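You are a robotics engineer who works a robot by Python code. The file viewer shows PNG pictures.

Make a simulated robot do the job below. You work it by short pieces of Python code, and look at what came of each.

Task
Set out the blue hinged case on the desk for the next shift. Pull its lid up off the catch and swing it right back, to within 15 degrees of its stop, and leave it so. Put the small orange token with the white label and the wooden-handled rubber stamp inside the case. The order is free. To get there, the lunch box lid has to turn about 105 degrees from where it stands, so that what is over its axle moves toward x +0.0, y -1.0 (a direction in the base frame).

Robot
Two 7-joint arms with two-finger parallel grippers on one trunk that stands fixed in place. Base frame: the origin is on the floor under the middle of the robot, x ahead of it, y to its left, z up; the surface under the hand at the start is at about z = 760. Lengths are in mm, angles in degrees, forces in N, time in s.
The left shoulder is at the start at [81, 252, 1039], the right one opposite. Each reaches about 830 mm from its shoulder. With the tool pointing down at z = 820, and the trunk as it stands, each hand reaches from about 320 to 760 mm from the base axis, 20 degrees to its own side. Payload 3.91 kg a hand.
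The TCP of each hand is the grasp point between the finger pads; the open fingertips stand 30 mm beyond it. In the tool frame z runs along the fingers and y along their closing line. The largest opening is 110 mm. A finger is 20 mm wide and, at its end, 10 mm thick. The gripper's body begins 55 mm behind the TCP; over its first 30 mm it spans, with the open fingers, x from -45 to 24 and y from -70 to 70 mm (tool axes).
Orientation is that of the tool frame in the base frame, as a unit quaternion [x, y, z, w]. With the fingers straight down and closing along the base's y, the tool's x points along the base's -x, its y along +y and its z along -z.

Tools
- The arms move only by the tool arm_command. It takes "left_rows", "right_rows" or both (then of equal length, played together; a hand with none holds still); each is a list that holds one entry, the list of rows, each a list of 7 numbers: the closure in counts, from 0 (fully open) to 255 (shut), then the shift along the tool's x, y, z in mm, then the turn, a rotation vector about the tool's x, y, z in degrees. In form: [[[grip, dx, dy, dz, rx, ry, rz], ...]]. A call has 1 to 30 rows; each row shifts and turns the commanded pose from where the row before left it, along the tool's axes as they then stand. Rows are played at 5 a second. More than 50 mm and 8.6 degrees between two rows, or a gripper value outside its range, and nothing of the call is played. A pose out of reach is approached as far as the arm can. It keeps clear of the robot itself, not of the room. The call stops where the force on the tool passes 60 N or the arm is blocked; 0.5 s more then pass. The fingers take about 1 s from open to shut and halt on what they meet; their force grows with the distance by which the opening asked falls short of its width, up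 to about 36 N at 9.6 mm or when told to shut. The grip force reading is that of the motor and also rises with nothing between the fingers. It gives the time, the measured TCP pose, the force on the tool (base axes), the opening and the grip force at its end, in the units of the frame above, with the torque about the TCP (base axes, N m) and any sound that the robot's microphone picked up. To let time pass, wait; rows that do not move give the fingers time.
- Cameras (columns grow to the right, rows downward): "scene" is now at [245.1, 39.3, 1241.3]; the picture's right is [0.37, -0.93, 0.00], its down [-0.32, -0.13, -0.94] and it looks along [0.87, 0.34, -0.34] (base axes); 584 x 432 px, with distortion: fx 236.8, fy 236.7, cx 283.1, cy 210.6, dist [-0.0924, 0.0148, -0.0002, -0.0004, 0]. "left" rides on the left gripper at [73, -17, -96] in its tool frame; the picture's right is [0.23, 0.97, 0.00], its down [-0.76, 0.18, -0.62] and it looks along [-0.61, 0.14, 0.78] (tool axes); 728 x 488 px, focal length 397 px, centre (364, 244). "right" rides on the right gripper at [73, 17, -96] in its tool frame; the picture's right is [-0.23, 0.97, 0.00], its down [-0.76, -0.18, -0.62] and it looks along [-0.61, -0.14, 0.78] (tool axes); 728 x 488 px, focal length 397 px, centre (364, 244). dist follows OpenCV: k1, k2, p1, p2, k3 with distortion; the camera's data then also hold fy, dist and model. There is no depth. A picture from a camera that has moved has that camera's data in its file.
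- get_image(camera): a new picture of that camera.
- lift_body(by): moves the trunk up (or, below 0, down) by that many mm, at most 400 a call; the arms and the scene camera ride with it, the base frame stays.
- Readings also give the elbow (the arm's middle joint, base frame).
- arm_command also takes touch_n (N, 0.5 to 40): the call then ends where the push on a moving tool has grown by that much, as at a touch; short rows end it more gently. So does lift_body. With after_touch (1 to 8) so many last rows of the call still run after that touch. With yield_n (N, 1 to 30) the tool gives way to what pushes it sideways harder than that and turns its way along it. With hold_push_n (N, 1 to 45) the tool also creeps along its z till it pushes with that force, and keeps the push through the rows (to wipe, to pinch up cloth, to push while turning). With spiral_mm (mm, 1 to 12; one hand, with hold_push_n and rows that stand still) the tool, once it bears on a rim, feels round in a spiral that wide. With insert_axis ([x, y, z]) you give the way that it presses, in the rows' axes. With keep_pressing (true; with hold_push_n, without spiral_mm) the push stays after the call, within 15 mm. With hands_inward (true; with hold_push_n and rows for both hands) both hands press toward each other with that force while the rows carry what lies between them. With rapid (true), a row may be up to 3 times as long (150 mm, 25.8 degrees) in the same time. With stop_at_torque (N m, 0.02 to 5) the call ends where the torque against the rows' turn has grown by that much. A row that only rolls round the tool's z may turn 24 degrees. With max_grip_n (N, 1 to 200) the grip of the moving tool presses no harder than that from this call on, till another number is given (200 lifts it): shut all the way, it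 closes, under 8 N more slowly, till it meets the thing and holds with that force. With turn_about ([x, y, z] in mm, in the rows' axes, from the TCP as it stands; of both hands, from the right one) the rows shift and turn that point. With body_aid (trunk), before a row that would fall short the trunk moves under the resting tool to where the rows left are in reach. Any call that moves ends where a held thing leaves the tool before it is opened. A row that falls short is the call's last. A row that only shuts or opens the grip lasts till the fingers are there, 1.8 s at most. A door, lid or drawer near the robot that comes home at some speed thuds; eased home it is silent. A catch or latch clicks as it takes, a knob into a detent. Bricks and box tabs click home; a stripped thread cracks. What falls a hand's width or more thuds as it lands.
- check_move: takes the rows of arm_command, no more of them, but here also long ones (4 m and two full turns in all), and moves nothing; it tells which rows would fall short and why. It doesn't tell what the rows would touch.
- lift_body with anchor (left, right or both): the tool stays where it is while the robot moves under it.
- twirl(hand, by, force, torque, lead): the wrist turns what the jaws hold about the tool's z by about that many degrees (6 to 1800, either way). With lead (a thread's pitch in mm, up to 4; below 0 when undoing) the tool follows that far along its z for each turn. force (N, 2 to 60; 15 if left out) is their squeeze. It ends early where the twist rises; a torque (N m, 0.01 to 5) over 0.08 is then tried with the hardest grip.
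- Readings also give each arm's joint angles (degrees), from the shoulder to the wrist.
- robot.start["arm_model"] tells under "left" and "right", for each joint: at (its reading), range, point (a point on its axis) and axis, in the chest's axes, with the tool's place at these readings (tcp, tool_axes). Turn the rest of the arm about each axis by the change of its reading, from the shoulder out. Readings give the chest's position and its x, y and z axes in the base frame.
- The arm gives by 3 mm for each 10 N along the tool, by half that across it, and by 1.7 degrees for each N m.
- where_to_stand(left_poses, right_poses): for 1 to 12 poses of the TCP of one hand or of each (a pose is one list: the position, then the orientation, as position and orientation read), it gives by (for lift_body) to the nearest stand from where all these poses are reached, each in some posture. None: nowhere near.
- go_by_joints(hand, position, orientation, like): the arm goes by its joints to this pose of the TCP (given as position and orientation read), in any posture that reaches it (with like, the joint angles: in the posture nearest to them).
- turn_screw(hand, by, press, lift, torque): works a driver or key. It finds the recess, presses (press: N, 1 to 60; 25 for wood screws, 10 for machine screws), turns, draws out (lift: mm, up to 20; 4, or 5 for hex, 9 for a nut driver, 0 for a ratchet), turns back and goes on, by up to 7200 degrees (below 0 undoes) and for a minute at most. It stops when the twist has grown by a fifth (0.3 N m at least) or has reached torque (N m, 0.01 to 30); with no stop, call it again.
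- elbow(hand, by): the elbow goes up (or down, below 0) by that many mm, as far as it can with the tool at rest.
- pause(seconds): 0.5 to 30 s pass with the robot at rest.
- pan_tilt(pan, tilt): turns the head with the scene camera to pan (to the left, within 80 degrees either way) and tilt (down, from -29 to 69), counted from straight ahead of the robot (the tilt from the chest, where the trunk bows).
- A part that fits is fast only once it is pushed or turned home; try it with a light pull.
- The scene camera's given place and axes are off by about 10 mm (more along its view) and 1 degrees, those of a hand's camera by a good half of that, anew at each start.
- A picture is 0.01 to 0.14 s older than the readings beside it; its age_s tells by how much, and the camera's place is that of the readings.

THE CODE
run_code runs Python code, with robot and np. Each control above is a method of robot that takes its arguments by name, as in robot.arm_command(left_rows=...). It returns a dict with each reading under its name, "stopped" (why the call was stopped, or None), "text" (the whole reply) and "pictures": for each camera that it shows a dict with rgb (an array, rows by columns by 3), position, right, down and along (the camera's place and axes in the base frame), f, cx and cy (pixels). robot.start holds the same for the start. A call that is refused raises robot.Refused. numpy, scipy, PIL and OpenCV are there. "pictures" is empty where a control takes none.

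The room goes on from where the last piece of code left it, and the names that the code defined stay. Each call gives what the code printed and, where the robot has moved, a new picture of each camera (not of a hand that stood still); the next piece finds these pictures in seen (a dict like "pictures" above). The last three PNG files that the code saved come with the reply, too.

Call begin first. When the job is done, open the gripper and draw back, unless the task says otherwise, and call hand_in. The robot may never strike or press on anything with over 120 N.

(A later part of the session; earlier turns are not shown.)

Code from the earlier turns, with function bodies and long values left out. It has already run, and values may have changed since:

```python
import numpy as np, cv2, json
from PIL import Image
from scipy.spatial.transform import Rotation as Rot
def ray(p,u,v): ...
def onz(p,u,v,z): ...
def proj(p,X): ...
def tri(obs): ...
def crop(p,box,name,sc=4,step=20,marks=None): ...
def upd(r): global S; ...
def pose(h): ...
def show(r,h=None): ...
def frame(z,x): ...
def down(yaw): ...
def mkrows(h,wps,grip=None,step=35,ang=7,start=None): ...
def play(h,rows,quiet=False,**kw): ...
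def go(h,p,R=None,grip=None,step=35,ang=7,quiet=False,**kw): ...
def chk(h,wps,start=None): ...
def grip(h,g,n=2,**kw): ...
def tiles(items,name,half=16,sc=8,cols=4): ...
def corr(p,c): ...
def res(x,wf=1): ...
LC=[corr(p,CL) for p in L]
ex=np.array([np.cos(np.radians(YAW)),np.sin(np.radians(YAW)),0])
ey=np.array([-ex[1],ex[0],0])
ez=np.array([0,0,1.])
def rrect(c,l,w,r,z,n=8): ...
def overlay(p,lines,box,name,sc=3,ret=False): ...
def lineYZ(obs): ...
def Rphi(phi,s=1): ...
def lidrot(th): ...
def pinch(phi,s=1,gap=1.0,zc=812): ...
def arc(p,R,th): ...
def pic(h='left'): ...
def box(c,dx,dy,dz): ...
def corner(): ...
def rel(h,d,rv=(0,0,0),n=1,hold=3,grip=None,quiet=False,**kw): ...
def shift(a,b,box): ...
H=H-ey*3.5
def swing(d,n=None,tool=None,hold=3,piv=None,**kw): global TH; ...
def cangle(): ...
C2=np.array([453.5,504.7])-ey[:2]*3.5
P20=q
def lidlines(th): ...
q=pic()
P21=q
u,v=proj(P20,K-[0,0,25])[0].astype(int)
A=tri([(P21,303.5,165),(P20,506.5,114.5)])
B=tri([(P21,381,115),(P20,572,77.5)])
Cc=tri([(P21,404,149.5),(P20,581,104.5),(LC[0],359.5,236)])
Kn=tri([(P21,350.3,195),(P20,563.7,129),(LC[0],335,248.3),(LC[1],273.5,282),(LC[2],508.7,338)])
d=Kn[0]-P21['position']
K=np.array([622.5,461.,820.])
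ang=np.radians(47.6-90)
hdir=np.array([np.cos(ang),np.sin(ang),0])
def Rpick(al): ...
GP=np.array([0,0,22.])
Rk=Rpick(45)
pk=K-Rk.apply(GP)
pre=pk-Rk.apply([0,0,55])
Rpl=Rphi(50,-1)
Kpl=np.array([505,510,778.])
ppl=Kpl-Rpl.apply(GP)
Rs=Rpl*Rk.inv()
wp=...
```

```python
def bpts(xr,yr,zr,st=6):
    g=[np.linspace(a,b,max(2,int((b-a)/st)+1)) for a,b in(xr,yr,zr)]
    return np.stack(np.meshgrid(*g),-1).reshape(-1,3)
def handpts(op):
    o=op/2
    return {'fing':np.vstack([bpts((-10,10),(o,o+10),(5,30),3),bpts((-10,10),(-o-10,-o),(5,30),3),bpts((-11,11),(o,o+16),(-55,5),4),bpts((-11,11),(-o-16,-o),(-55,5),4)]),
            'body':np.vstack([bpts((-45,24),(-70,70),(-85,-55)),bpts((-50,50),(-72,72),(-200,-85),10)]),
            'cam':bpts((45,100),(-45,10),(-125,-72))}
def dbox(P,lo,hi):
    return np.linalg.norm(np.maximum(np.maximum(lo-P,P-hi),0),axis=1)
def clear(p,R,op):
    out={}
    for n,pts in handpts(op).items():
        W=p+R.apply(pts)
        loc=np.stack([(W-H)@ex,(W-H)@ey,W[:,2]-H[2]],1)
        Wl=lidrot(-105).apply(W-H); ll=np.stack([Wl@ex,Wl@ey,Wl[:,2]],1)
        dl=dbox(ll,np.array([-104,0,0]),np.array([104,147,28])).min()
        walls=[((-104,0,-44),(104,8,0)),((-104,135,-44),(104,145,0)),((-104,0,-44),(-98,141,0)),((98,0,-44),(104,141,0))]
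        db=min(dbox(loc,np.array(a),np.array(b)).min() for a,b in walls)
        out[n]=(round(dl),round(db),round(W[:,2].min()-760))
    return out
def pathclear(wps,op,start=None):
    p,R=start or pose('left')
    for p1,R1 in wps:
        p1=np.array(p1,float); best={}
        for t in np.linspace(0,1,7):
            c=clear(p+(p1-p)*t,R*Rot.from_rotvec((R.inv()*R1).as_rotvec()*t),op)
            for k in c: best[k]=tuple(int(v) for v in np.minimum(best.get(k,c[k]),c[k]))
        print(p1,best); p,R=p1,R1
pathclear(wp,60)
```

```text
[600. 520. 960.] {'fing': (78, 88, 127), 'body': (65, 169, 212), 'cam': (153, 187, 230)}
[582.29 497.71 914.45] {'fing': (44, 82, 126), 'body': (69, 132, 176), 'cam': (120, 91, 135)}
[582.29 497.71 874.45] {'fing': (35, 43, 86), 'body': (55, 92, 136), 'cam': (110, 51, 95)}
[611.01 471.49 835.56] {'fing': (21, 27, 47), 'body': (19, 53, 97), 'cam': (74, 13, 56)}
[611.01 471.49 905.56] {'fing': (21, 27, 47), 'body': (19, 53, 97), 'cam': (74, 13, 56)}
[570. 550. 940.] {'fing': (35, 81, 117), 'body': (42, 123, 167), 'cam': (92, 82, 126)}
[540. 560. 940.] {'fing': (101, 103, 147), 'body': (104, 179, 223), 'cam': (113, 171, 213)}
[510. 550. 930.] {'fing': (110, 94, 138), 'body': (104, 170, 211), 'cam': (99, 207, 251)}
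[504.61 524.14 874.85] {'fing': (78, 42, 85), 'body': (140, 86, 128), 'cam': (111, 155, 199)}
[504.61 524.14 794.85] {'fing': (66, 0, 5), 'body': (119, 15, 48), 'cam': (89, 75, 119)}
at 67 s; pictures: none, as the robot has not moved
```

```python
Rk=Rpick(43); pk=K-Rk.apply(GP); pre=pk-Rk.apply([0,0,55])
r=play('left',mkrows('left',[([600,520,960],Rpick(10)),(pre+[0,0,40],Rk)],grip=116,step=30,ang=6))
r=go('left',pre,Rk,step=15); r=grip('left',116,2)
q=pic(); P22=q
def circ(c,rad,n=24): return np.array([c+rad*np.array([np.cos(a),np.sin(a),0]) for a in np.linspace(0,2*np.pi,n)])
overlay(q,[circ(K,15),np.array([K-[0,0,60],K+[0,0,12]])],(200,60,540,340),'a.png',3)
```

```text
left p [584.8 495.8 917.7] x [-0.53  0.49 -0.69] z [ 0.51 -0.46 -0.72] F [-0.6, 0.6, 0.0] T [-0.01, -0.03, 0.01] open 60.1 gf 0.0 q [-20.4, 104.7, 48.2, 81.6, 132.6, -53.0, -52.4] elb [177.7, 568.1, 1079.0]
t 70.2 stopped None []
left p [583.5 495.2 876.1] x [-0.54  0.49 -0.68] z [ 0.5  -0.47 -0.73] F [-0.2, -0.3, 0.4] T [-0.01, -0.02, 0.01] open 60.1 gf 0.1 q [-25.6, 105.2, 47.3, 81.1, 135.5, -49.2, -56.8] elb [187.5, 567.9, 1070.7]
t 71.1 stopped None []
left p [583.5 495.  876.4] x [-0.54  0.49 -0.68] z [ 0.5  -0.47 -0.73] F [-0.4, 0.0, -0.1] T [-0.01, 0.02, 0.01] open 60.1 gf 0.0 q [-25.5, 105.2, 47.3, 81.2, 135.4, -49.2, -56.8] elb [187.5, 567.9, 1070.7]
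t 71.6 stopped None []
at 72 s; pictures: scene, left, a.png
```

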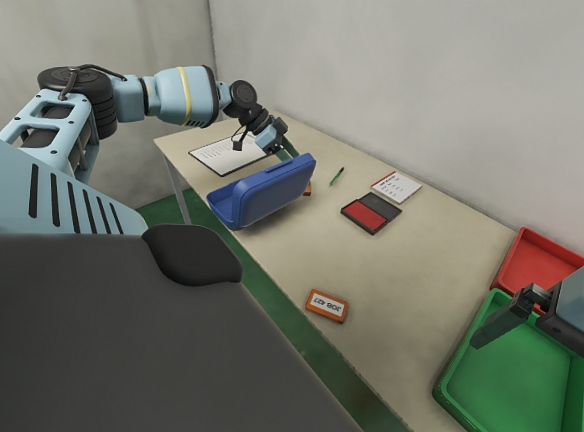

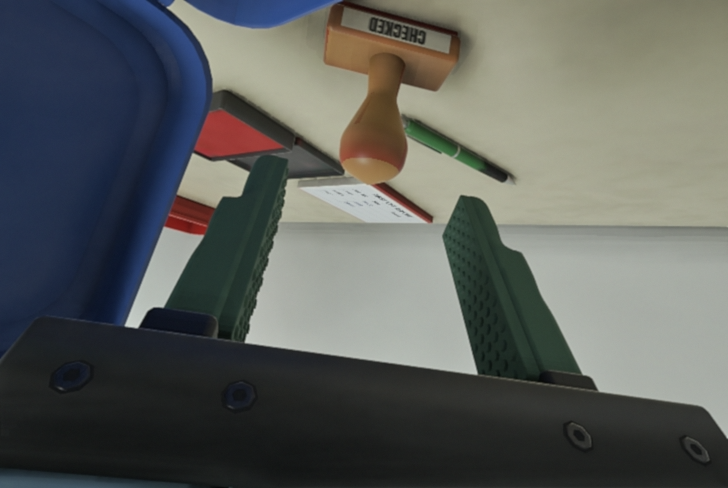

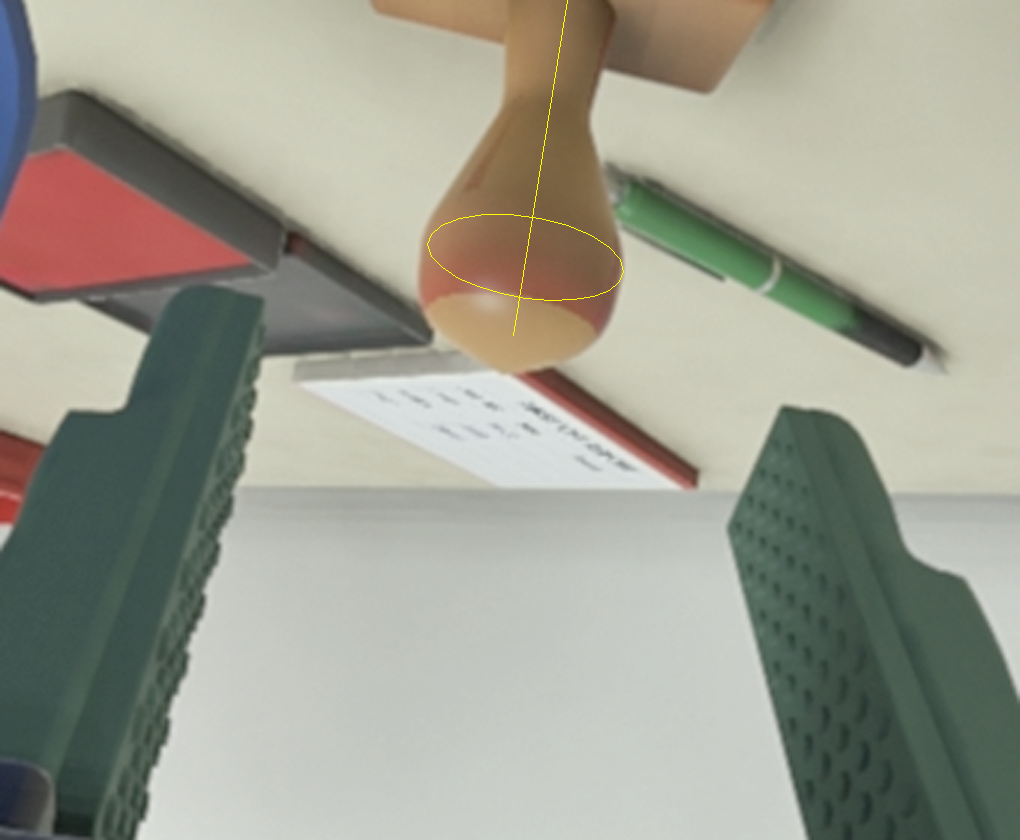

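```python
K=np.array([622.3,460.9,822.]); pk=K-Rk.apply(GP)
r=go('left',pk,Rk,step=5,touch_n=4); r=grip('left',116,2)
p,R=pose('left'); print('knob in tool',R.inv().apply(K-p))
q=pic(); P23=q
overlay(q,[circ(K,15),np.array([K-[0,0,60],K+[0,0,12]])],(200,0,540,300),'a.png',3)
```

```text
left p [610.3 472.5 837.9] x [-0.54  0.49 -0.68] z [ 0.5  -0.46 -0.73] F [0.0, 1.1, -0.3] T [-0.01, -0.04, 0.05] open 60.1 gf 0.0 q [-34.1, 111.4, 48.5, 78.1, 141.1, -42.1, -60.2] elb [222.9, 554.0, 1069.4]
t 74.2 stopped None []
left p [610.1 472.6 837.9] x [-0.54  0.49 -0.68] z [ 0.5  -0.46 -0.73] F [-0.4, 0.1, 0.0] T [0.03, 0.04, -0.01] open 60.1 gf 0.0 q [-34.1, 111.3, 48.4, 78.1, 141.0, -42.1, -60.2] elb [222.9, 554.0, 1069.4]
t 74.7 stopped None []
knob in tool [-1.59 -0.36 23.15]
at 75 s; pictures: scene, left, a.png
```

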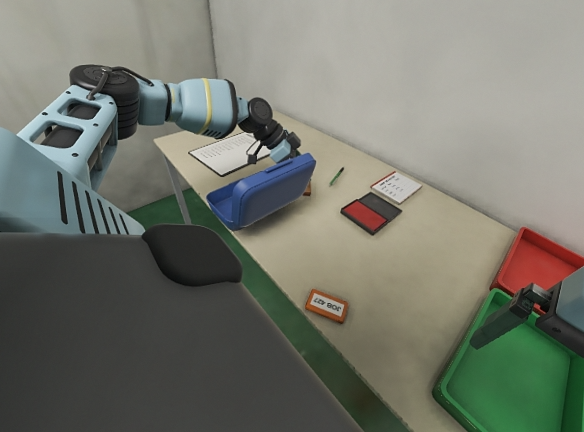

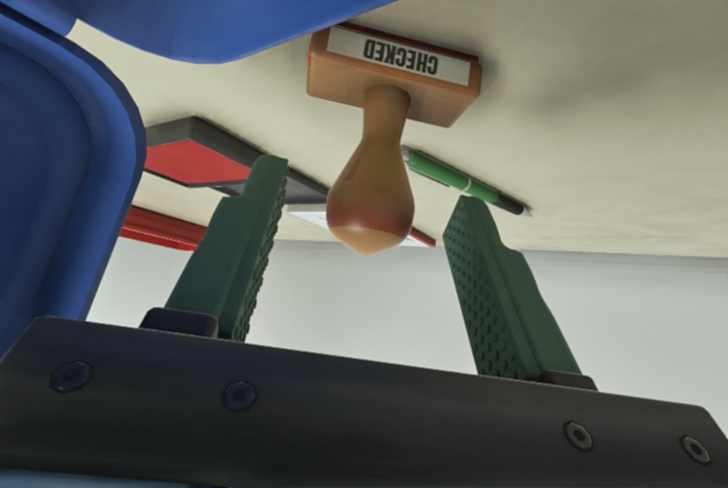

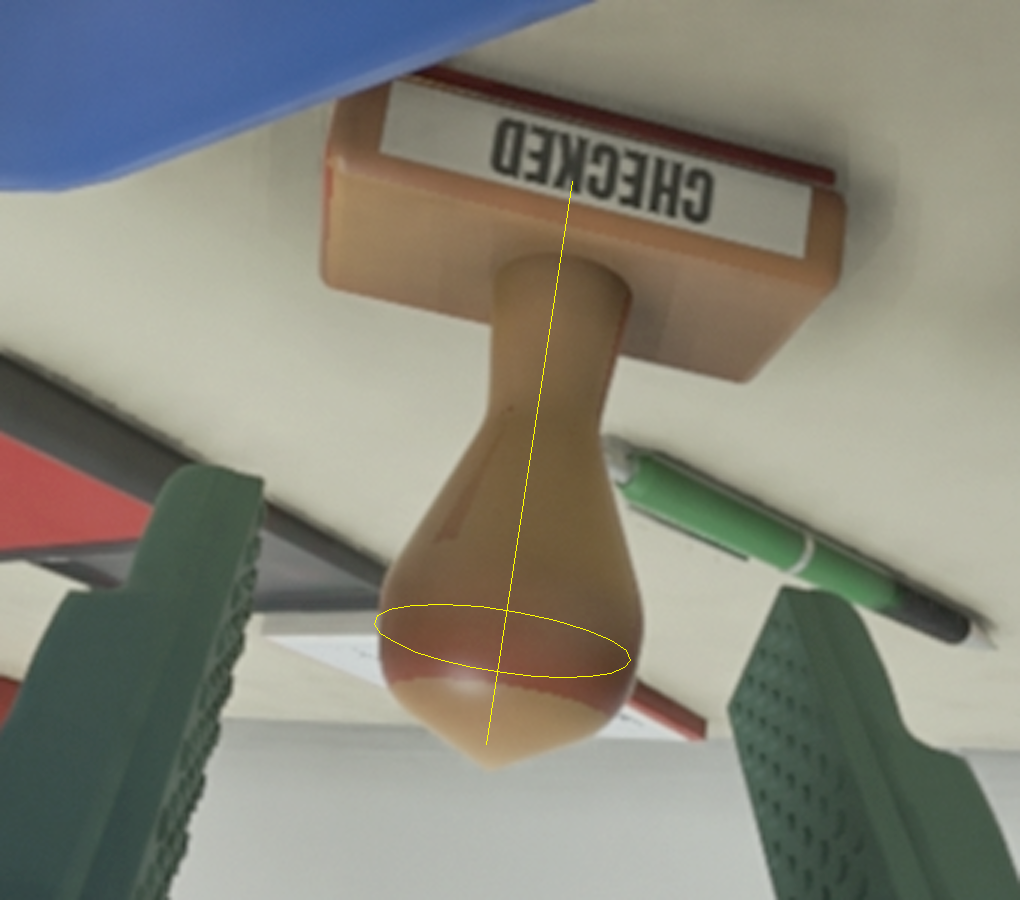

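```python
p,R=pose('left')
r=rel('left',R.apply([-0.5,1.8,1.8]),hold=2,quiet=True)
r=grip('left',255,6,max_grip_n=25)
q=pic(); P24=q
p,R=pose('left'); KT=R.inv().apply(K-p); Rgr=R; print(KT)
r=rel('left',[0,0,25],n=5,hold=3)
q=pic(); P25=q
Image.fromarray(np.hstack([P24['rgb'][0:300,230:530],P25['rgb'][0:300,230:530]])).resize((1200,600)).save('a.png')
```

```text
left p [612.6 472.7 836.4] x [-0.54  0.49 -0.68] z [ 0.5  -0.46 -0.73] F [0.7, -0.3, 0.2] T [0.01, -0.02, 0.01] open 29.7 gf 19.6 q [-34.7, 111.8, 48.7, 77.4, 141.6, -42.2, -60.7] elb [221.5, 551.8, 1067.9]
t 77.8 stopped None []
[-1.3  -2.13 20.84]
left p [612.8 474.2 861.4] x [-0.54  0.49 -0.68] z [ 0.5  -0.46 -0.73] F [0.1, 0.0, 0.5] T [-0.04, 0.01, -0.02] open 29.7 gf 19.5 q [-30.8, 111.3, 48.2, 78.0, 139.6, -44.7, -57.8] elb [216.8, 558.5, 1075.2]
t 79.5 stopped None []
at 80 s; pictures: scene, left, a.png
```

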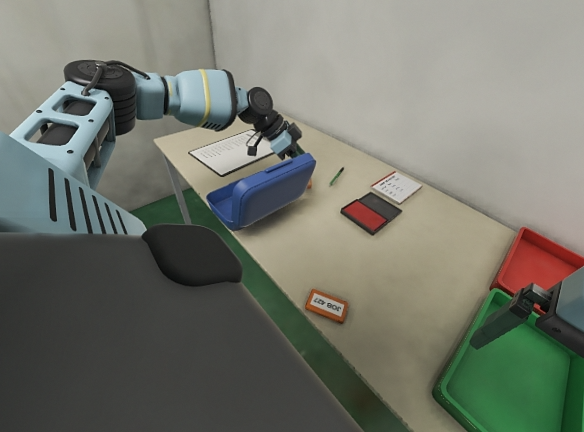

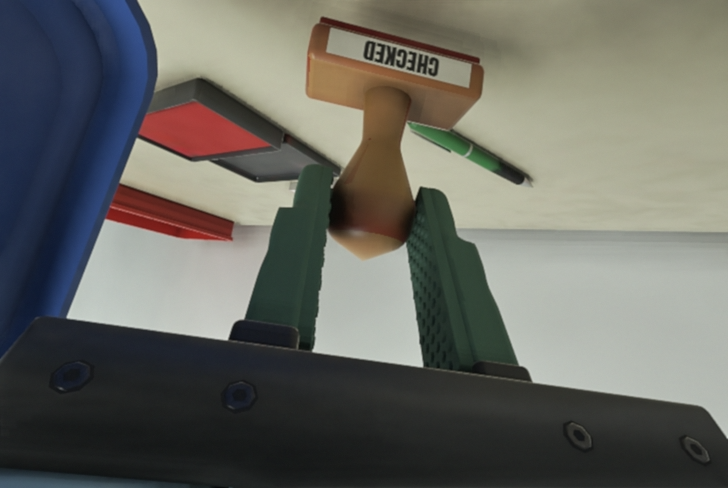

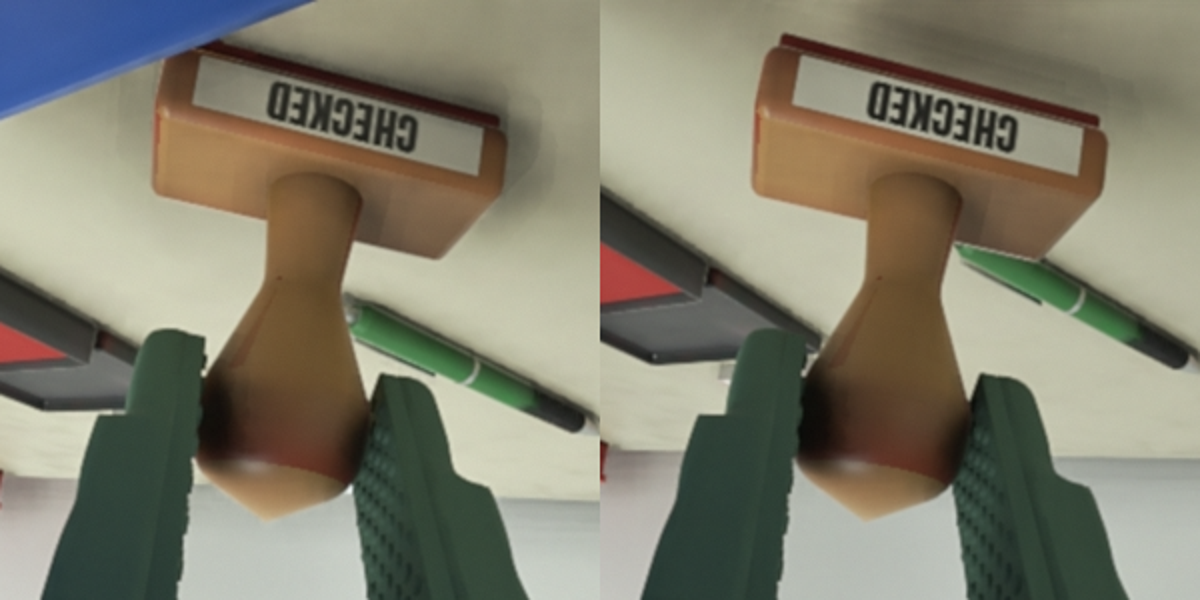

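```python
Rpl=Rphi(50,-1); KT[1]=0
Kpl=np.array([492,513,778.]); ppl=Kpl-Rpl.apply(KT)
wp=[([605,490,915],Rk),([570,550,945],Rpick(20)),([535,560,945],down(20)),([500,550,935],Rphi(75,-1)),(ppl+[0,0,85],Rpl)]
pathclear(wp+[(ppl,Rpl)],45); chk('left',wp+[(ppl,Rpl)])
r=play('left',mkrows('left',wp,step=20,ang=6)); r=grip('left',255,2)
q=pic(); P26=q
def stamplines(p,R):
    T=R*Rgr.inv(); k=p+R.apply(KT); b=np.cross(ez,hdir)
    out=[]
    for z in(-62,-44):
        out.append(np.array([k+T.apply(b*i*30+hdir*j*14+ez*z) for i,j in[(1,1),(-1,1),(-1,-1),(1,-1),(1,1)]]))
    return out
overlay(q,[rrect(C2,205,137,22,803)]+stamplines(*pose('left')),(100,0,640,360),'a.png',2)
```

```text
[605. 490. 915.] {'fing': (36, 50, 73), 'body': (27, 81, 125), 'cam': (83, 42, 86)}
[570. 550. 945.] {'fing': (56, 89, 126), 'body': (62, 135, 179), 'cam': (113, 95, 139)}
[535. 560. 945.] {'fing': (108, 108, 152), 'body': (107, 184, 228), 'cam': (116, 176, 218)}
[500. 550. 935.] {'fing': (117, 100, 143), 'body': (107, 175, 216), 'cam': (103, 212, 256)}
[491.65 525.4  879.8 ] {'fing': (81, 54, 90), 'body': (143, 91, 133), 'cam': (115, 161, 204)}
[491.65 525.4  794.8 ] {'fing': (68, 14, 5), 'body': (121, 16, 48), 'cam': (91, 76, 119)}
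every row is in reach
left p [490.9 524.4 880.6] x [ 0.02 -0.77  0.64] z [ 0.02 -0.64 -0.77] F [-0.6, 0.1, 0.4] T [0.0, 0.01, -0.02] open 29.7 gf 20.4 q [-18.2, 110.8, 30.3, 67.3, 150.8, -84.1, 72.2] elb [200.5, 558.3, 1101.6]
t 87.5 stopped None []
left p [490.8 524.3 880.9] x [ 0.02 -0.77  0.64] z [ 0.02 -0.64 -0.77] F [-1.1, -0.1, -0.4] T [0.0, -0.02, -0.01] open 29.7 gf 20.0 q [-18.1, 110.8, 30.2, 67.4, 150.7, -84.1, 72.2] elb [200.5, 558.3, 1101.6]
t 87.9 stopped None []
at 88 s; pictures: scene, left, a.png
```

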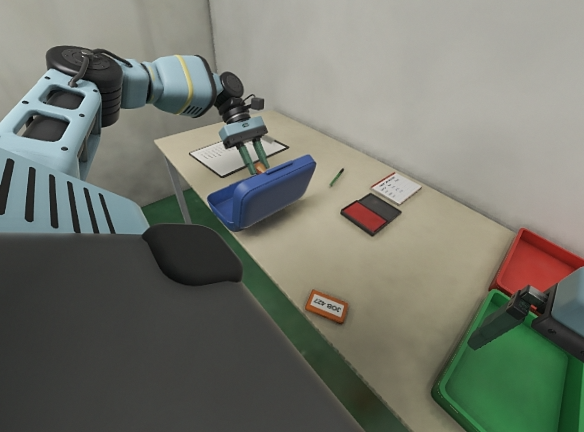

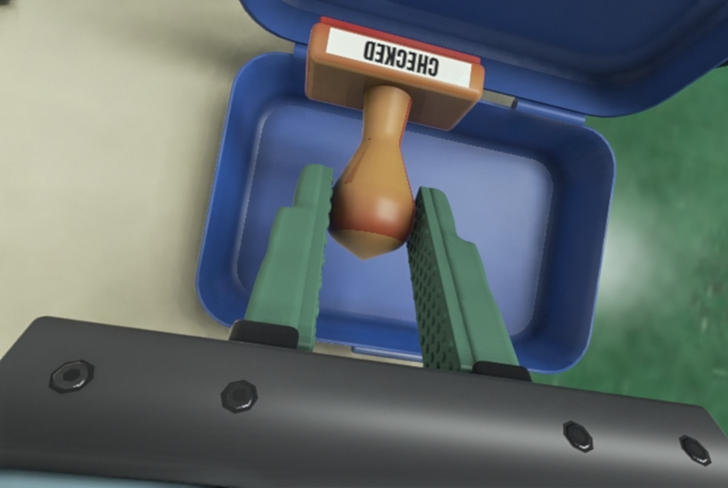

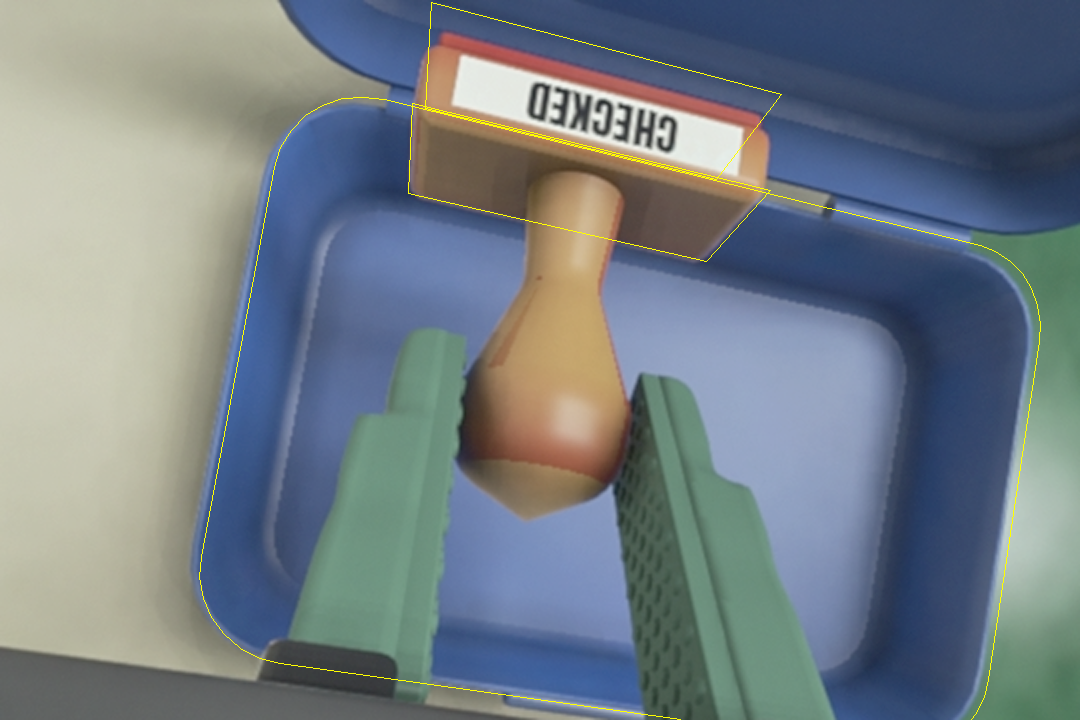

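```python
Rpl=Rphi(47,-1); Kpl=np.array([493,513,778.]); ppl=Kpl-Rpl.apply(KT)
pathclear([(ppl+[0,0,40],Rpl),(ppl,Rpl)],45); chk('left',[(ppl+[0,0,40],Rpl),(ppl-[0,0,4],Rpl)])
r=go('left',ppl+[0,0,40],Rpl,step=12,ang=2); r=grip('left',255,2,quiet=True)
r=go('left',ppl+[0,0,12],Rpl,step=5,touch_n=4); r=grip('left',255,2)
p,R=pose('left'); print('knob',p+R.apply(KT))
q=pic(); overlay(q,[rrect(C2,205,137,22,803)],(100,0,728,400),'a.png',1)
```

```text
[492.63 526.26 834.13] {'fing': (70, 26, 45), 'body': (134, 45, 84), 'cam': (108, 114, 157)}
[492.63 526.26 794.13] {'fing': (68, 11, 5), 'body': (124, 14, 44), 'cam': (98, 75, 117)}
every row is in reach
left p [493.7 526.5 831.9] x [ 0.02 -0.73  0.68] z [ 0.02 -0.68 -0.73] F [0.3, 0.1, -0.7] T [0.03, 0.0, 0.04] open 29.7 gf 20.1 q [-32.0, 110.5, 39.0, 62.9, 153.5, -83.2, 66.7] elb [214.2, 553.8, 1070.8]
t 89.1 stopped None []
left p [492.1 526.6 806.8] x [ 0.02 -0.73  0.68] z [ 0.02 -0.68 -0.73] F [-0.1, 0.4, -0.8] T [0.01, 0.01, 0.02] open 29.7 gf 19.4 q [-35.5, 111.0, 39.5, 62.1, 154.7, -81.5, 64.3] elb [218.5, 556.8, 1056.6]
t 91.2 stopped None []
left p [492.1 526.4 806.9] x [ 0.02 -0.73  0.68] z [ 0.02 -0.68 -0.73] F [-0.2, 0.1, 0.0] T [0.02, -0.04, -0.02] open 29.7 gf 19.6 q [-35.5, 111.0, 39.5, 62.1, 154.7, -81.5, 64.4] elb [218.5, 556.8, 1056.6]
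t 91.7 stopped None []
knob [492.5  513.13 790.78]
at 92 s; pictures: scene, left, a.png
```

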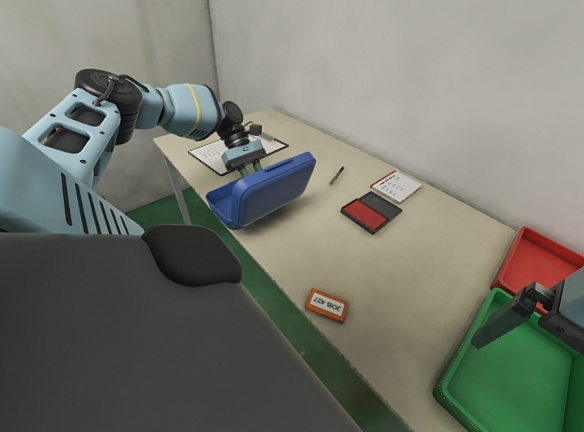

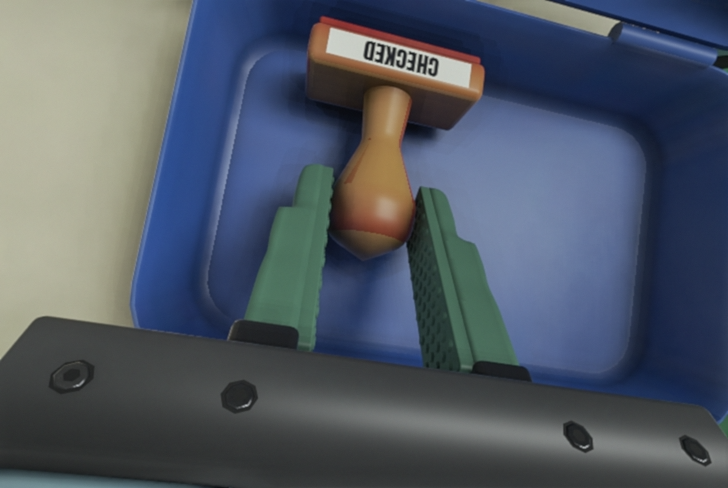

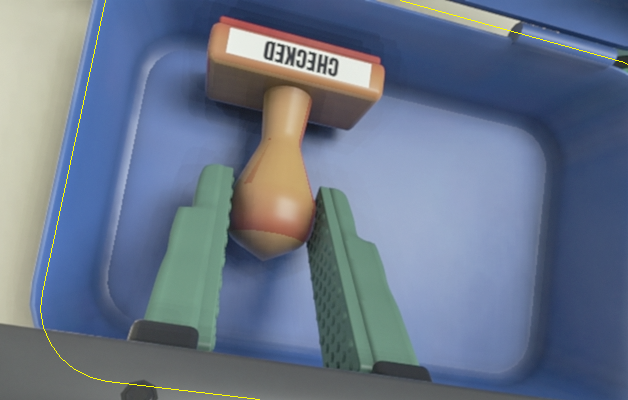

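```python
r=rel('left',[0,0.5,-15],n=15,hold=0,touch_n=2.5)
r=upd(robot.pause(seconds=0.6)); show(r,'left')
p,R=pose('left'); print('knob',p+R.apply(KT))
```

```text
left p [493.9 526.3 797. ] x [ 0.02 -0.73  0.68] z [ 0.02 -0.68 -0.73] F [0.4, -0.2, -0.5] T [-0.02, 0.07, 0.0] open 29.7 gf 20.1 q [-36.6, 111.1, 40.4, 61.8, 154.7, -81.4, 64.2] elb [222.0, 552.8, 1049.8]
t 94.6 stopped stopped in row 12 (left hand): the force on the tool changed by as much as was asked; the commanded pose now lies on the row's line, as far along as the tool got []
left p [493.9 526.3 797. ] x [ 0.02 -0.73  0.68] z [ 0.02 -0.68 -0.73] F [0.7, 0.1, 0.0] T [-0.01, 0.0, 0.02] open 29.7 gf 19.4 q [-36.6, 111.0, 40.4, 61.8, 154.7, -81.4, 64.2] elb [222.0, 552.8, 1049.8]
t 95.2 stopped None []
knob [494.25 512.98 780.92]
at 95 s; pictures: scene, left
```

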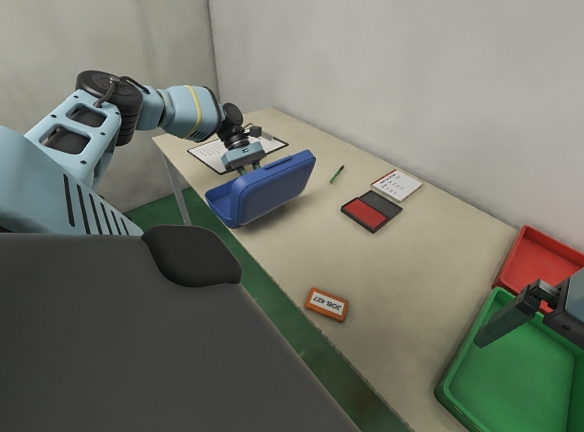

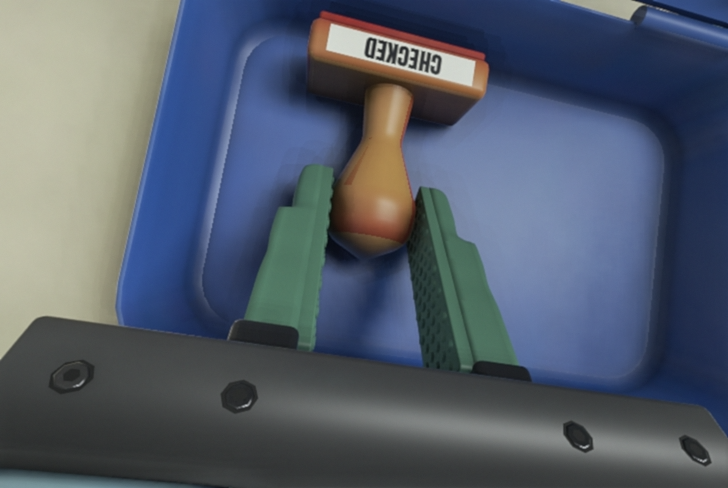

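```python
r=rel('left',[0,0,-2.5],n=4,hold=0,touch_n=4)
p,R=pose('left'); print('knob',p+R.apply(KT))
r=grip('left',150,4,max_grip_n=200)
r=upd(robot.pause(seconds=0.6))
q=pic(); P27=q; Image.fromarray(q['rgb']).save('a.png')
r=rel('left',[0,4,30],n=5,hold=0,touch_n=5)
r=rel('left',[0,20,90],n=6,hold=2)
```

```text
left p [492.1 525.6 796.8] x [ 0.02 -0.73  0.68] z [ 0.02 -0.68 -0.73] F [-0.3, -0.4, 0.6] T [-0.02, 0.02, 0.0] open 29.7 gf 19.6 q [-35.7, 110.3, 41.2, 62.7, 153.5, -81.6, 65.2] elb [213.0, 558.2, 1047.8]
t 96.4 stopped stopped in row 3 (left hand): the force on the tool changed by as much as was asked; the commanded pose now lies on the row's line, as far along as the tool got []
knob [492.45 512.32 780.69]
left p [494.  525.6 796.8] x [ 0.02 -0.73  0.68] z [ 0.02 -0.68 -0.73] F [0.3, 0.1, 0.3] T [0.01, 0.0, 0.0] open 45.6 gf 0.0 q [-35.9, 110.5, 41.3, 62.3, 153.7, -81.7, 65.1] elb [219.1, 554.9, 1045.8]
t 97.6 stopped None []
left p [491.6 529.2 828.1] x [ 0.02 -0.73  0.68] z [ 0.02 -0.68 -0.73] F [0.5, 0.1, -0.1] T [-0.02, -0.01, 0.03] open 45.6 gf 0.1 q [-30.7, 109.2, 41.1, 63.3, 151.3, -84.8, 68.4] elb [208.7, 557.5, 1056.7]
t 99.8 stopped None []
left p [492.5 549.1 917.1] x [ 0.02 -0.73  0.68] z [ 0.02 -0.68 -0.73] F [0.0, 0.2, -1.2] T [-0.02, 0.01, 0.01] open 45.6 gf 0.1 q [-21.8, 110.6, 41.4, 57.5, 149.6, -95.7, 72.9] elb [205.4, 558.0, 1086.8]
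t 101.5 stopped None []
at 102 s; pictures: scene, left, a.png
```

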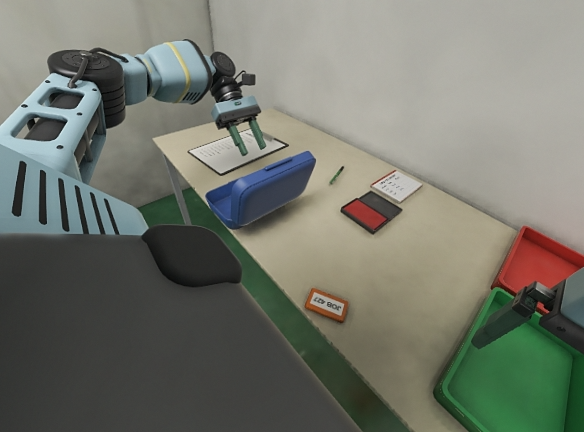

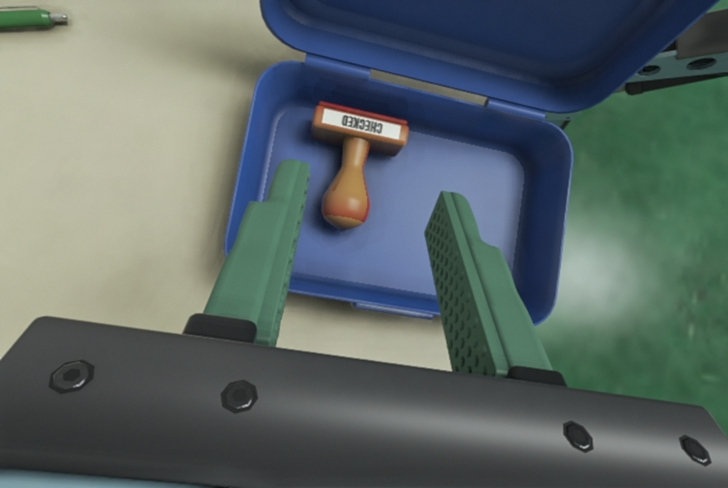

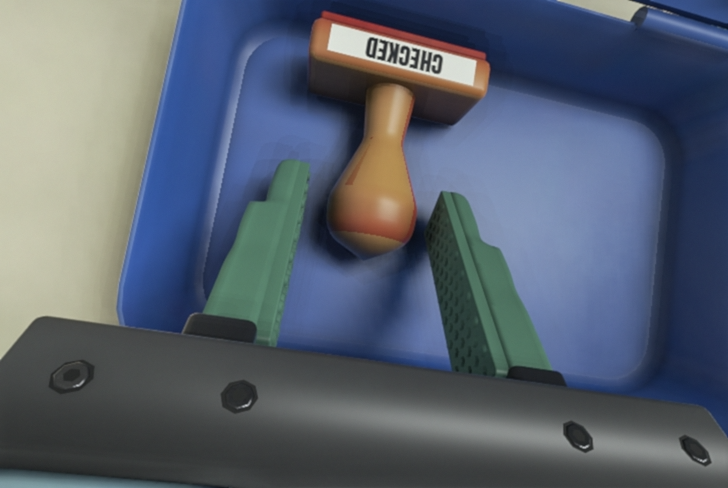

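```python
Rt=down(-65)
wp=[([480,540,1020],Rphi(80,-1)),([460,500,1040],down(10)),([440,380,1040],down(-50)),([415,215,1020],Rt),([410,205,920],Rt)]
pathclear(wp,70); chk('left',wp+[([402,178,792],Rt)])
```

```text
[ 480.  540. 1020.] {'fing': (113, 85, 128), 'body': (175, 130, 167), 'cam': (160, 196, 240)}
[ 460.  500. 1040.] {'fing': (89, 186, 229), 'body': (153, 263, 306), 'cam': (169, 296, 339)}
[ 440.  380. 1040.] {'fing': (64, 206, 250), 'body': (149, 291, 335), 'cam': (166, 308, 352)}
[ 415.  215. 1020.] {'fing': (61, 206, 230), 'body': (143, 288, 315), 'cam': (155, 301, 332)}
[410. 205. 920.] {'fing': (125, 214, 130), 'body': (107, 243, 215), 'cam': (82, 227, 232)}
every row is in reach
at 102 s; pictures: scene
```

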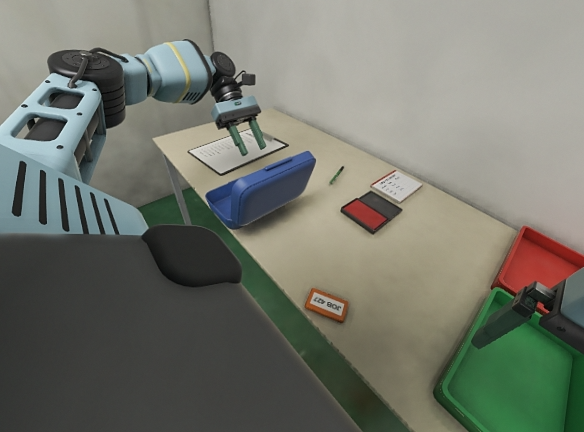

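```python
r=play('left',mkrows('left',wp,grip=80,step=30,ang=7)); r=grip('left',80,2)
q=pic(); P28=q
u,v=proj(q,[402,178,768])[0].astype(int)
crop(q,(u-100,max(0,v-100),u+100,v+100),'a.png',4)
```

```text
left p [410.8 206.  921. ] x [-0.43  0.91  0.  ] z [ 0.  0. -1.] F [-0.2, 0.2, 0.1] T [0.0, 0.0, -0.02] open 75.6 gf 0.0 q [-12.0, 135.5, 52.8, 126.9, 113.3, -70.6, 3.4] elb [276.6, 470.4, 1202.4]
t 109.7 stopped None []
left p [411.1 206.1 921.1] x [-0.43  0.91  0.  ] z [ 0.  0. -1.] F [-0.6, 0.4, -0.1] T [0.0, 0.01, -0.01] open 75.6 gf 0.1 q [-12.0, 135.5, 52.9, 126.8, 113.4, -70.6, 3.3] elb [276.6, 470.4, 1202.4]
t 110.1 stopped None []
at 110 s; pictures: scene, left, a.png
```

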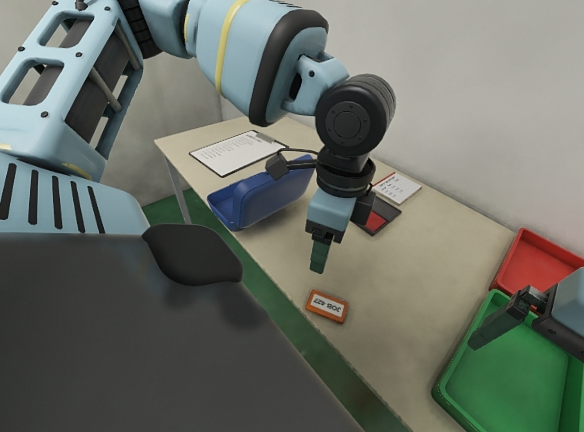

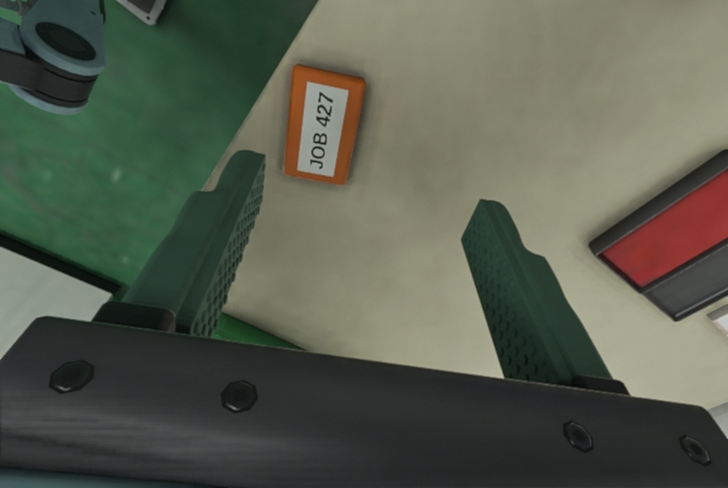

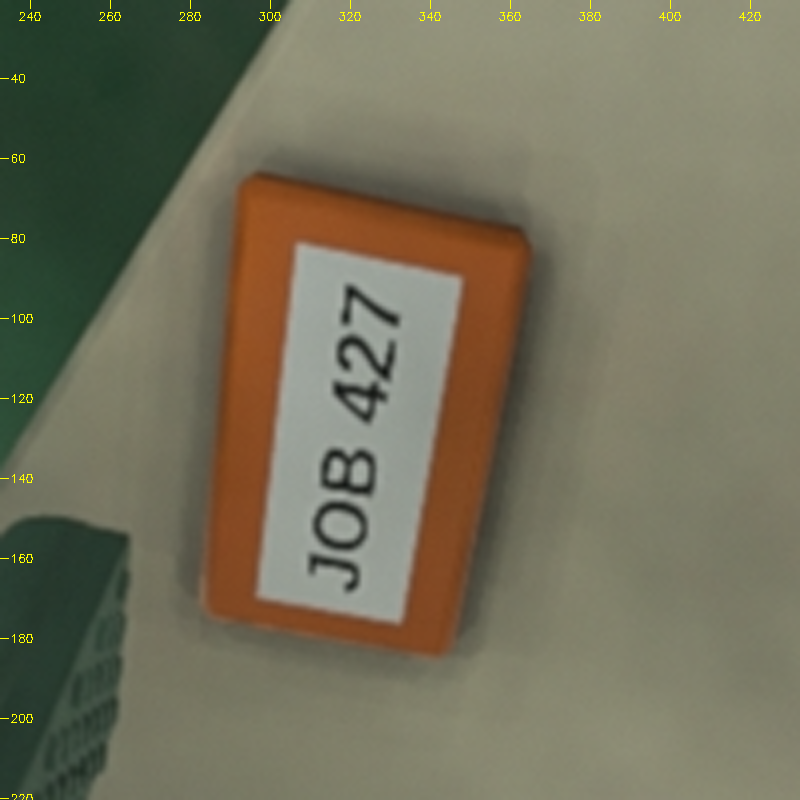

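```python
pr=[((306.6,81),(249.2,270.3)),((348.2,89.5),(268.8,267)),((333,176.4),(284.8,300.2)),((296.7,169.8),(266.3,303.5))]
T=[tri([(P28,*a),(P20,*b)]) for a,b in pr]
for t in T: print(t)
zt=np.mean([t[0][2] for t in T])
Q=np.array([onz(P28,*a,zt) for a,b in pr]); tc=Q.mean(0); d=(Q[0]+Q[1]-Q[2]-Q[3])/2
ta=np.degrees(np.arctan2(d[1],d[0])); print(tc,ta)
O=np.array([onz(P28,u,v,zt) for u,v in[(291.5,69),(366,82),(345.5,185.5),(282.5,174.5)]]); print(O,O.mean(0),np.linalg.norm(O-np.roll(O,1,0),axis=1))
Rt=down(ta-180)
r=go('left',[tc[0],tc[1],825],Rt,grip=100,step=15); r=grip('left',100,2)
q=pic(); P29=q
overlay(q,[np.vstack([O,O[:1]])],(200,0,540,300),'a.png',3)
```

```text
(array([375.9 , 186.26, 761.97]), [0.40398732642431606, 0.40398732642427826])
(array([398.92, 197.72, 761.88]), [0.5247078707672252, 0.5247078707672567])
(array([426.06, 142.88, 761.53]), [0.07713711630917809, 0.07713711630913692])
(array([402.82, 132.09, 762.87]), [0.16321012820613245, 0.16321012820612246])
[400.64 164.84 762.06] 116.57265291186307
[[364.66 186.68 762.06]
 [404.26 208.22 762.06]
 [437.21 142.72 762.06]
 [396.89 122.44 762.06]] [400.75 165.01 762.06] [71.87 45.08 73.33 45.14]
left p [400.4 163.8 823.8] x [-0.44  0.9   0.  ] z [-0.  0. -1.] F [0.1, 0.3, -0.4] T [0.0, -0.01, 0.01] open 66.6 gf 0.1 q [-33.0, 141.0, 58.8, 128.5, 95.1, -66.8, 19.8] elb [339.0, 441.8, 1131.5]
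t 112.2 stopped None []
left p [400.4 163.9 824.1] x [-0.44  0.9   0.  ] z [-0.  0. -1.] F [-0.7, -0.2, 0.1] T [-0.02, 0.01, -0.01] open 66.6 gf 0.0 q [-32.9, 140.9, 58.8, 128.6, 95.1, -66.7, 19.7] elb [338.3, 442.4, 1132.9]
t 112.6 stopped None []
at 113 s; pictures: scene, left, a.png
```

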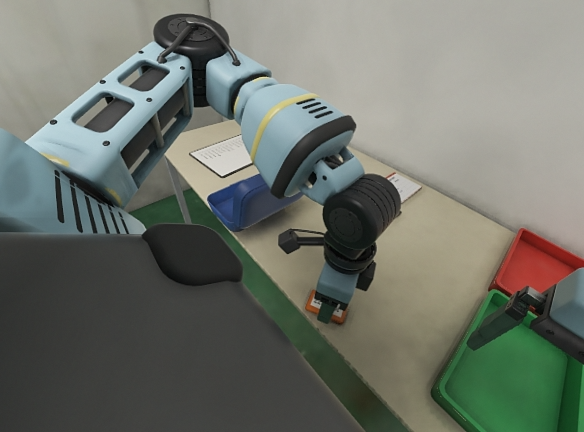

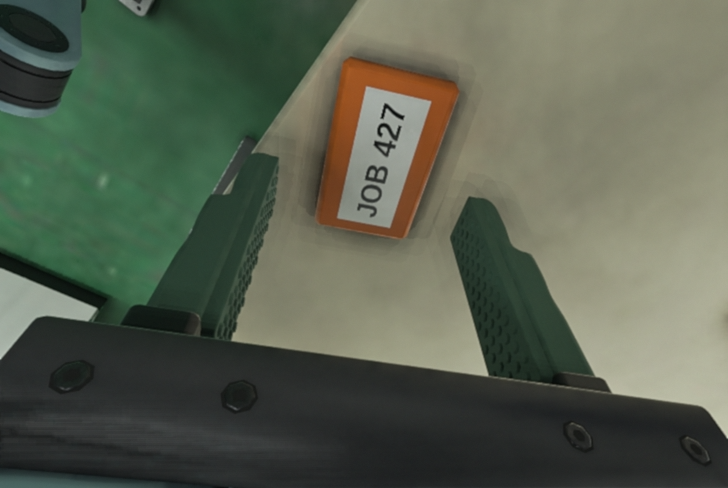

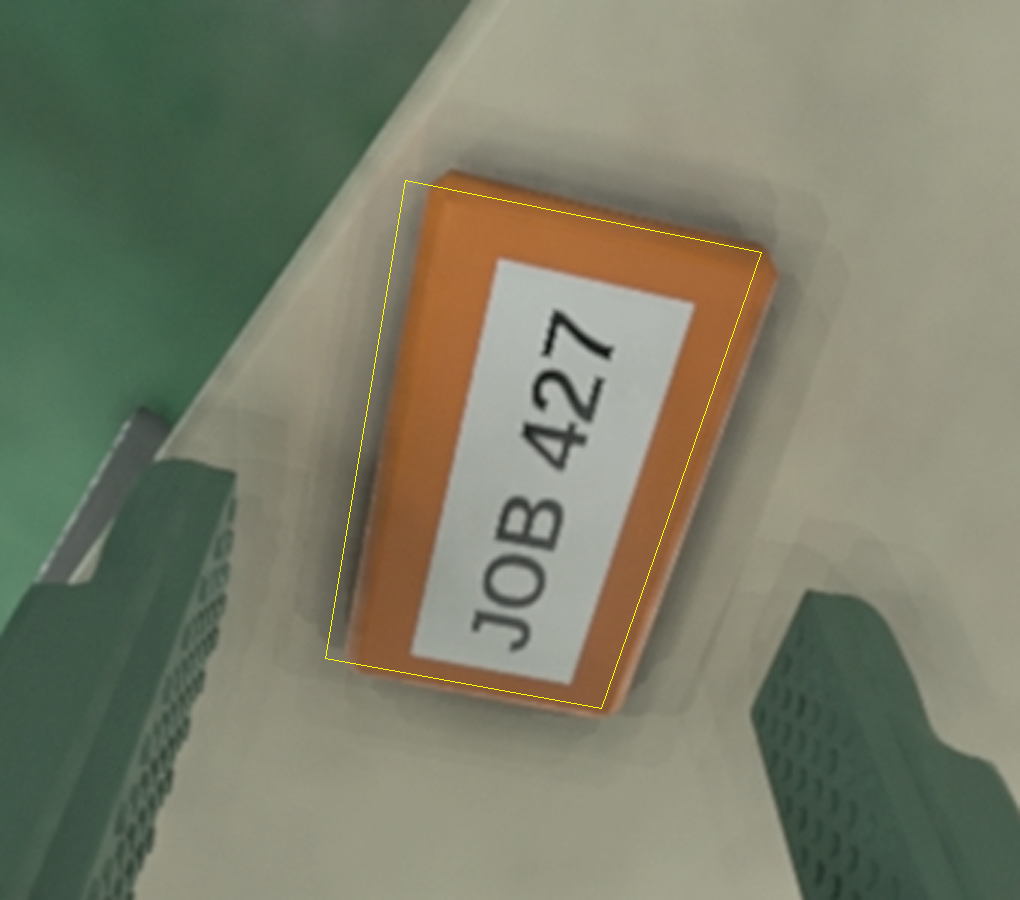

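```python
c29=[(200+499/3-.5,259/3-.5),(200+695/3-.5,303/3-.5),(200+571/3-.5,684/3-.5),(200+411/3-.5,654/3-.5)]
T=[tri([(P28,*a),(P20,*b),(P29,*c)]) for (a,b),c in zip(pr,c29)]
for t in T: print(t)
Q=np.array([onz(P29,*a,767) for a in c29]); tc=Q.mean(0); d=(Q[0]+Q[1]-Q[2]-Q[3])/2
ta=np.degrees(np.arctan2(d[1],d[0])); print(tc,ta)
Rt=down(ta-180)
r=go('left',[tc[0],tc[1],802],Rt,step=8); r=grip('left',100,2,quiet=True)
r=go('left',[tc[0],tc[1],787],Rt,step=1.2,touch_n=3)
```

```text
(array([376.91, 187.43, 764.25]), [1.59203336189388, 0.709935173004793, 1.9707817060727322])
(array([399.66, 198.98, 764.49]), [1.6852896965188493, 0.6513729077787082, 1.808399473210709])
(array([426.36, 145.43, 765.49]), [1.5612636333639278, 1.1504568513307503, 1.8601917813347384])
(array([403.39, 134.62, 766.49]), [1.4746901592508967, 0.9504091677835493, 1.7329437293607521])
[402.95 166.76 767.  ] 116.61961409522725
left p [401.5 167.2 802.4] x [-0.45  0.89 -0.01] z [ 0. -0. -1.] F [-0.3, 0.2, 0.5] T [0.0, -0.01, 0.02] open 66.6 gf 0.1 q [-36.3, 139.7, 59.6, 128.5, 91.3, -67.1, 20.8] elb [339.9, 446.4, 1108.7]
t 113.7 stopped None []
left p [405.3 166.6 789.8] x [-0.45  0.89  0.01] z [-0.01  0.   -1.  ] F [-0.3, -0.6, 0.9] T [0.02, -0.02, 0.02] open 66.6 gf 0.1 q [-37.5, 140.8, 58.6, 127.4, 90.2, -66.2, 20.9] elb [346.6, 441.9, 1104.7]
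t 117.2 stopped stopped in row 13 (left hand): the force on the tool changed by as much as was asked; the commanded pose now lies on the row's line, as far along as the tool got []
at 117 s; pictures: scene, left
```

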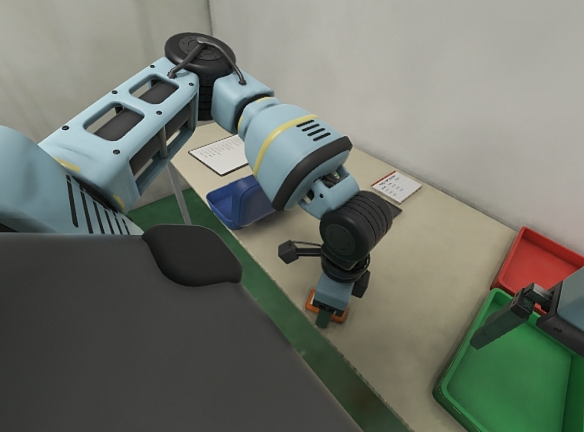

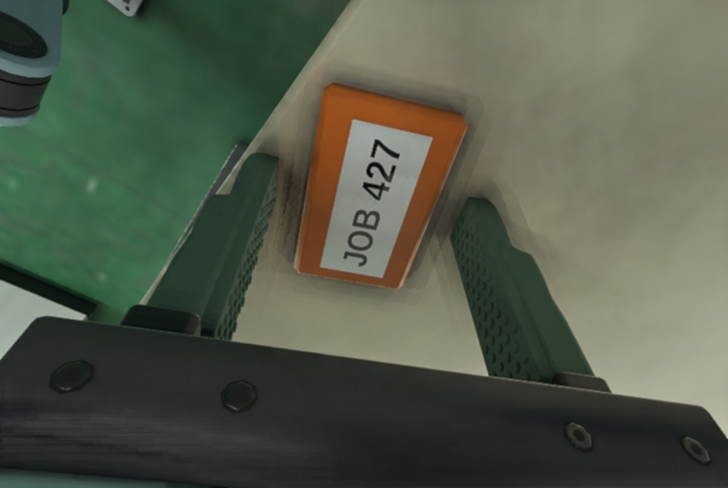

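```python
r=rel('left',[-0.5,0,1.2],hold=3)
r=grip('left',255,6,max_grip_n=20)
zgr=pose('left')[0][2]
r=rel('left',[0,0,30],n=6,hold=3)
```

```text
left p [404.2 164.6 790.7] x [-0.45  0.89  0.01] z [-0.01  0.   -1.  ] F [0.5, -0.5, 0.3] T [-0.01, -0.01, -0.02] open 66.6 gf 0.1 q [-37.4, 140.9, 58.7, 127.5, 90.4, -66.3, 21.1] elb [346.6, 441.9, 1104.7]
t 118.1 stopped None []
left p [404.3 164.6 790.6] x [-0.45  0.89  0.01] z [-0.01  0.   -1.  ] F [-0.3, 0.3, 0.4] T [0.0, 0.02, 0.02] open 44.1 gf 17.6 q [-37.4, 140.9, 58.7, 127.5, 90.4, -66.3, 21.1] elb [346.6, 441.9, 1104.7]
t 120.7 stopped None []
left p [403.6 166.8 821.9] x [-0.45  0.89  0.01] z [-0.01  0.   -1.  ] F [-0.6, 0.7, -0.1] T [0.0, 0.0, -0.03] open 44.1 gf 17.3 q [-33.5, 139.9, 60.5, 128.1, 95.3, -68.5, 19.3] elb [339.4, 446.8, 1123.4]
t 122.6 stopped None []
at 123 s; pictures: scene, left
```

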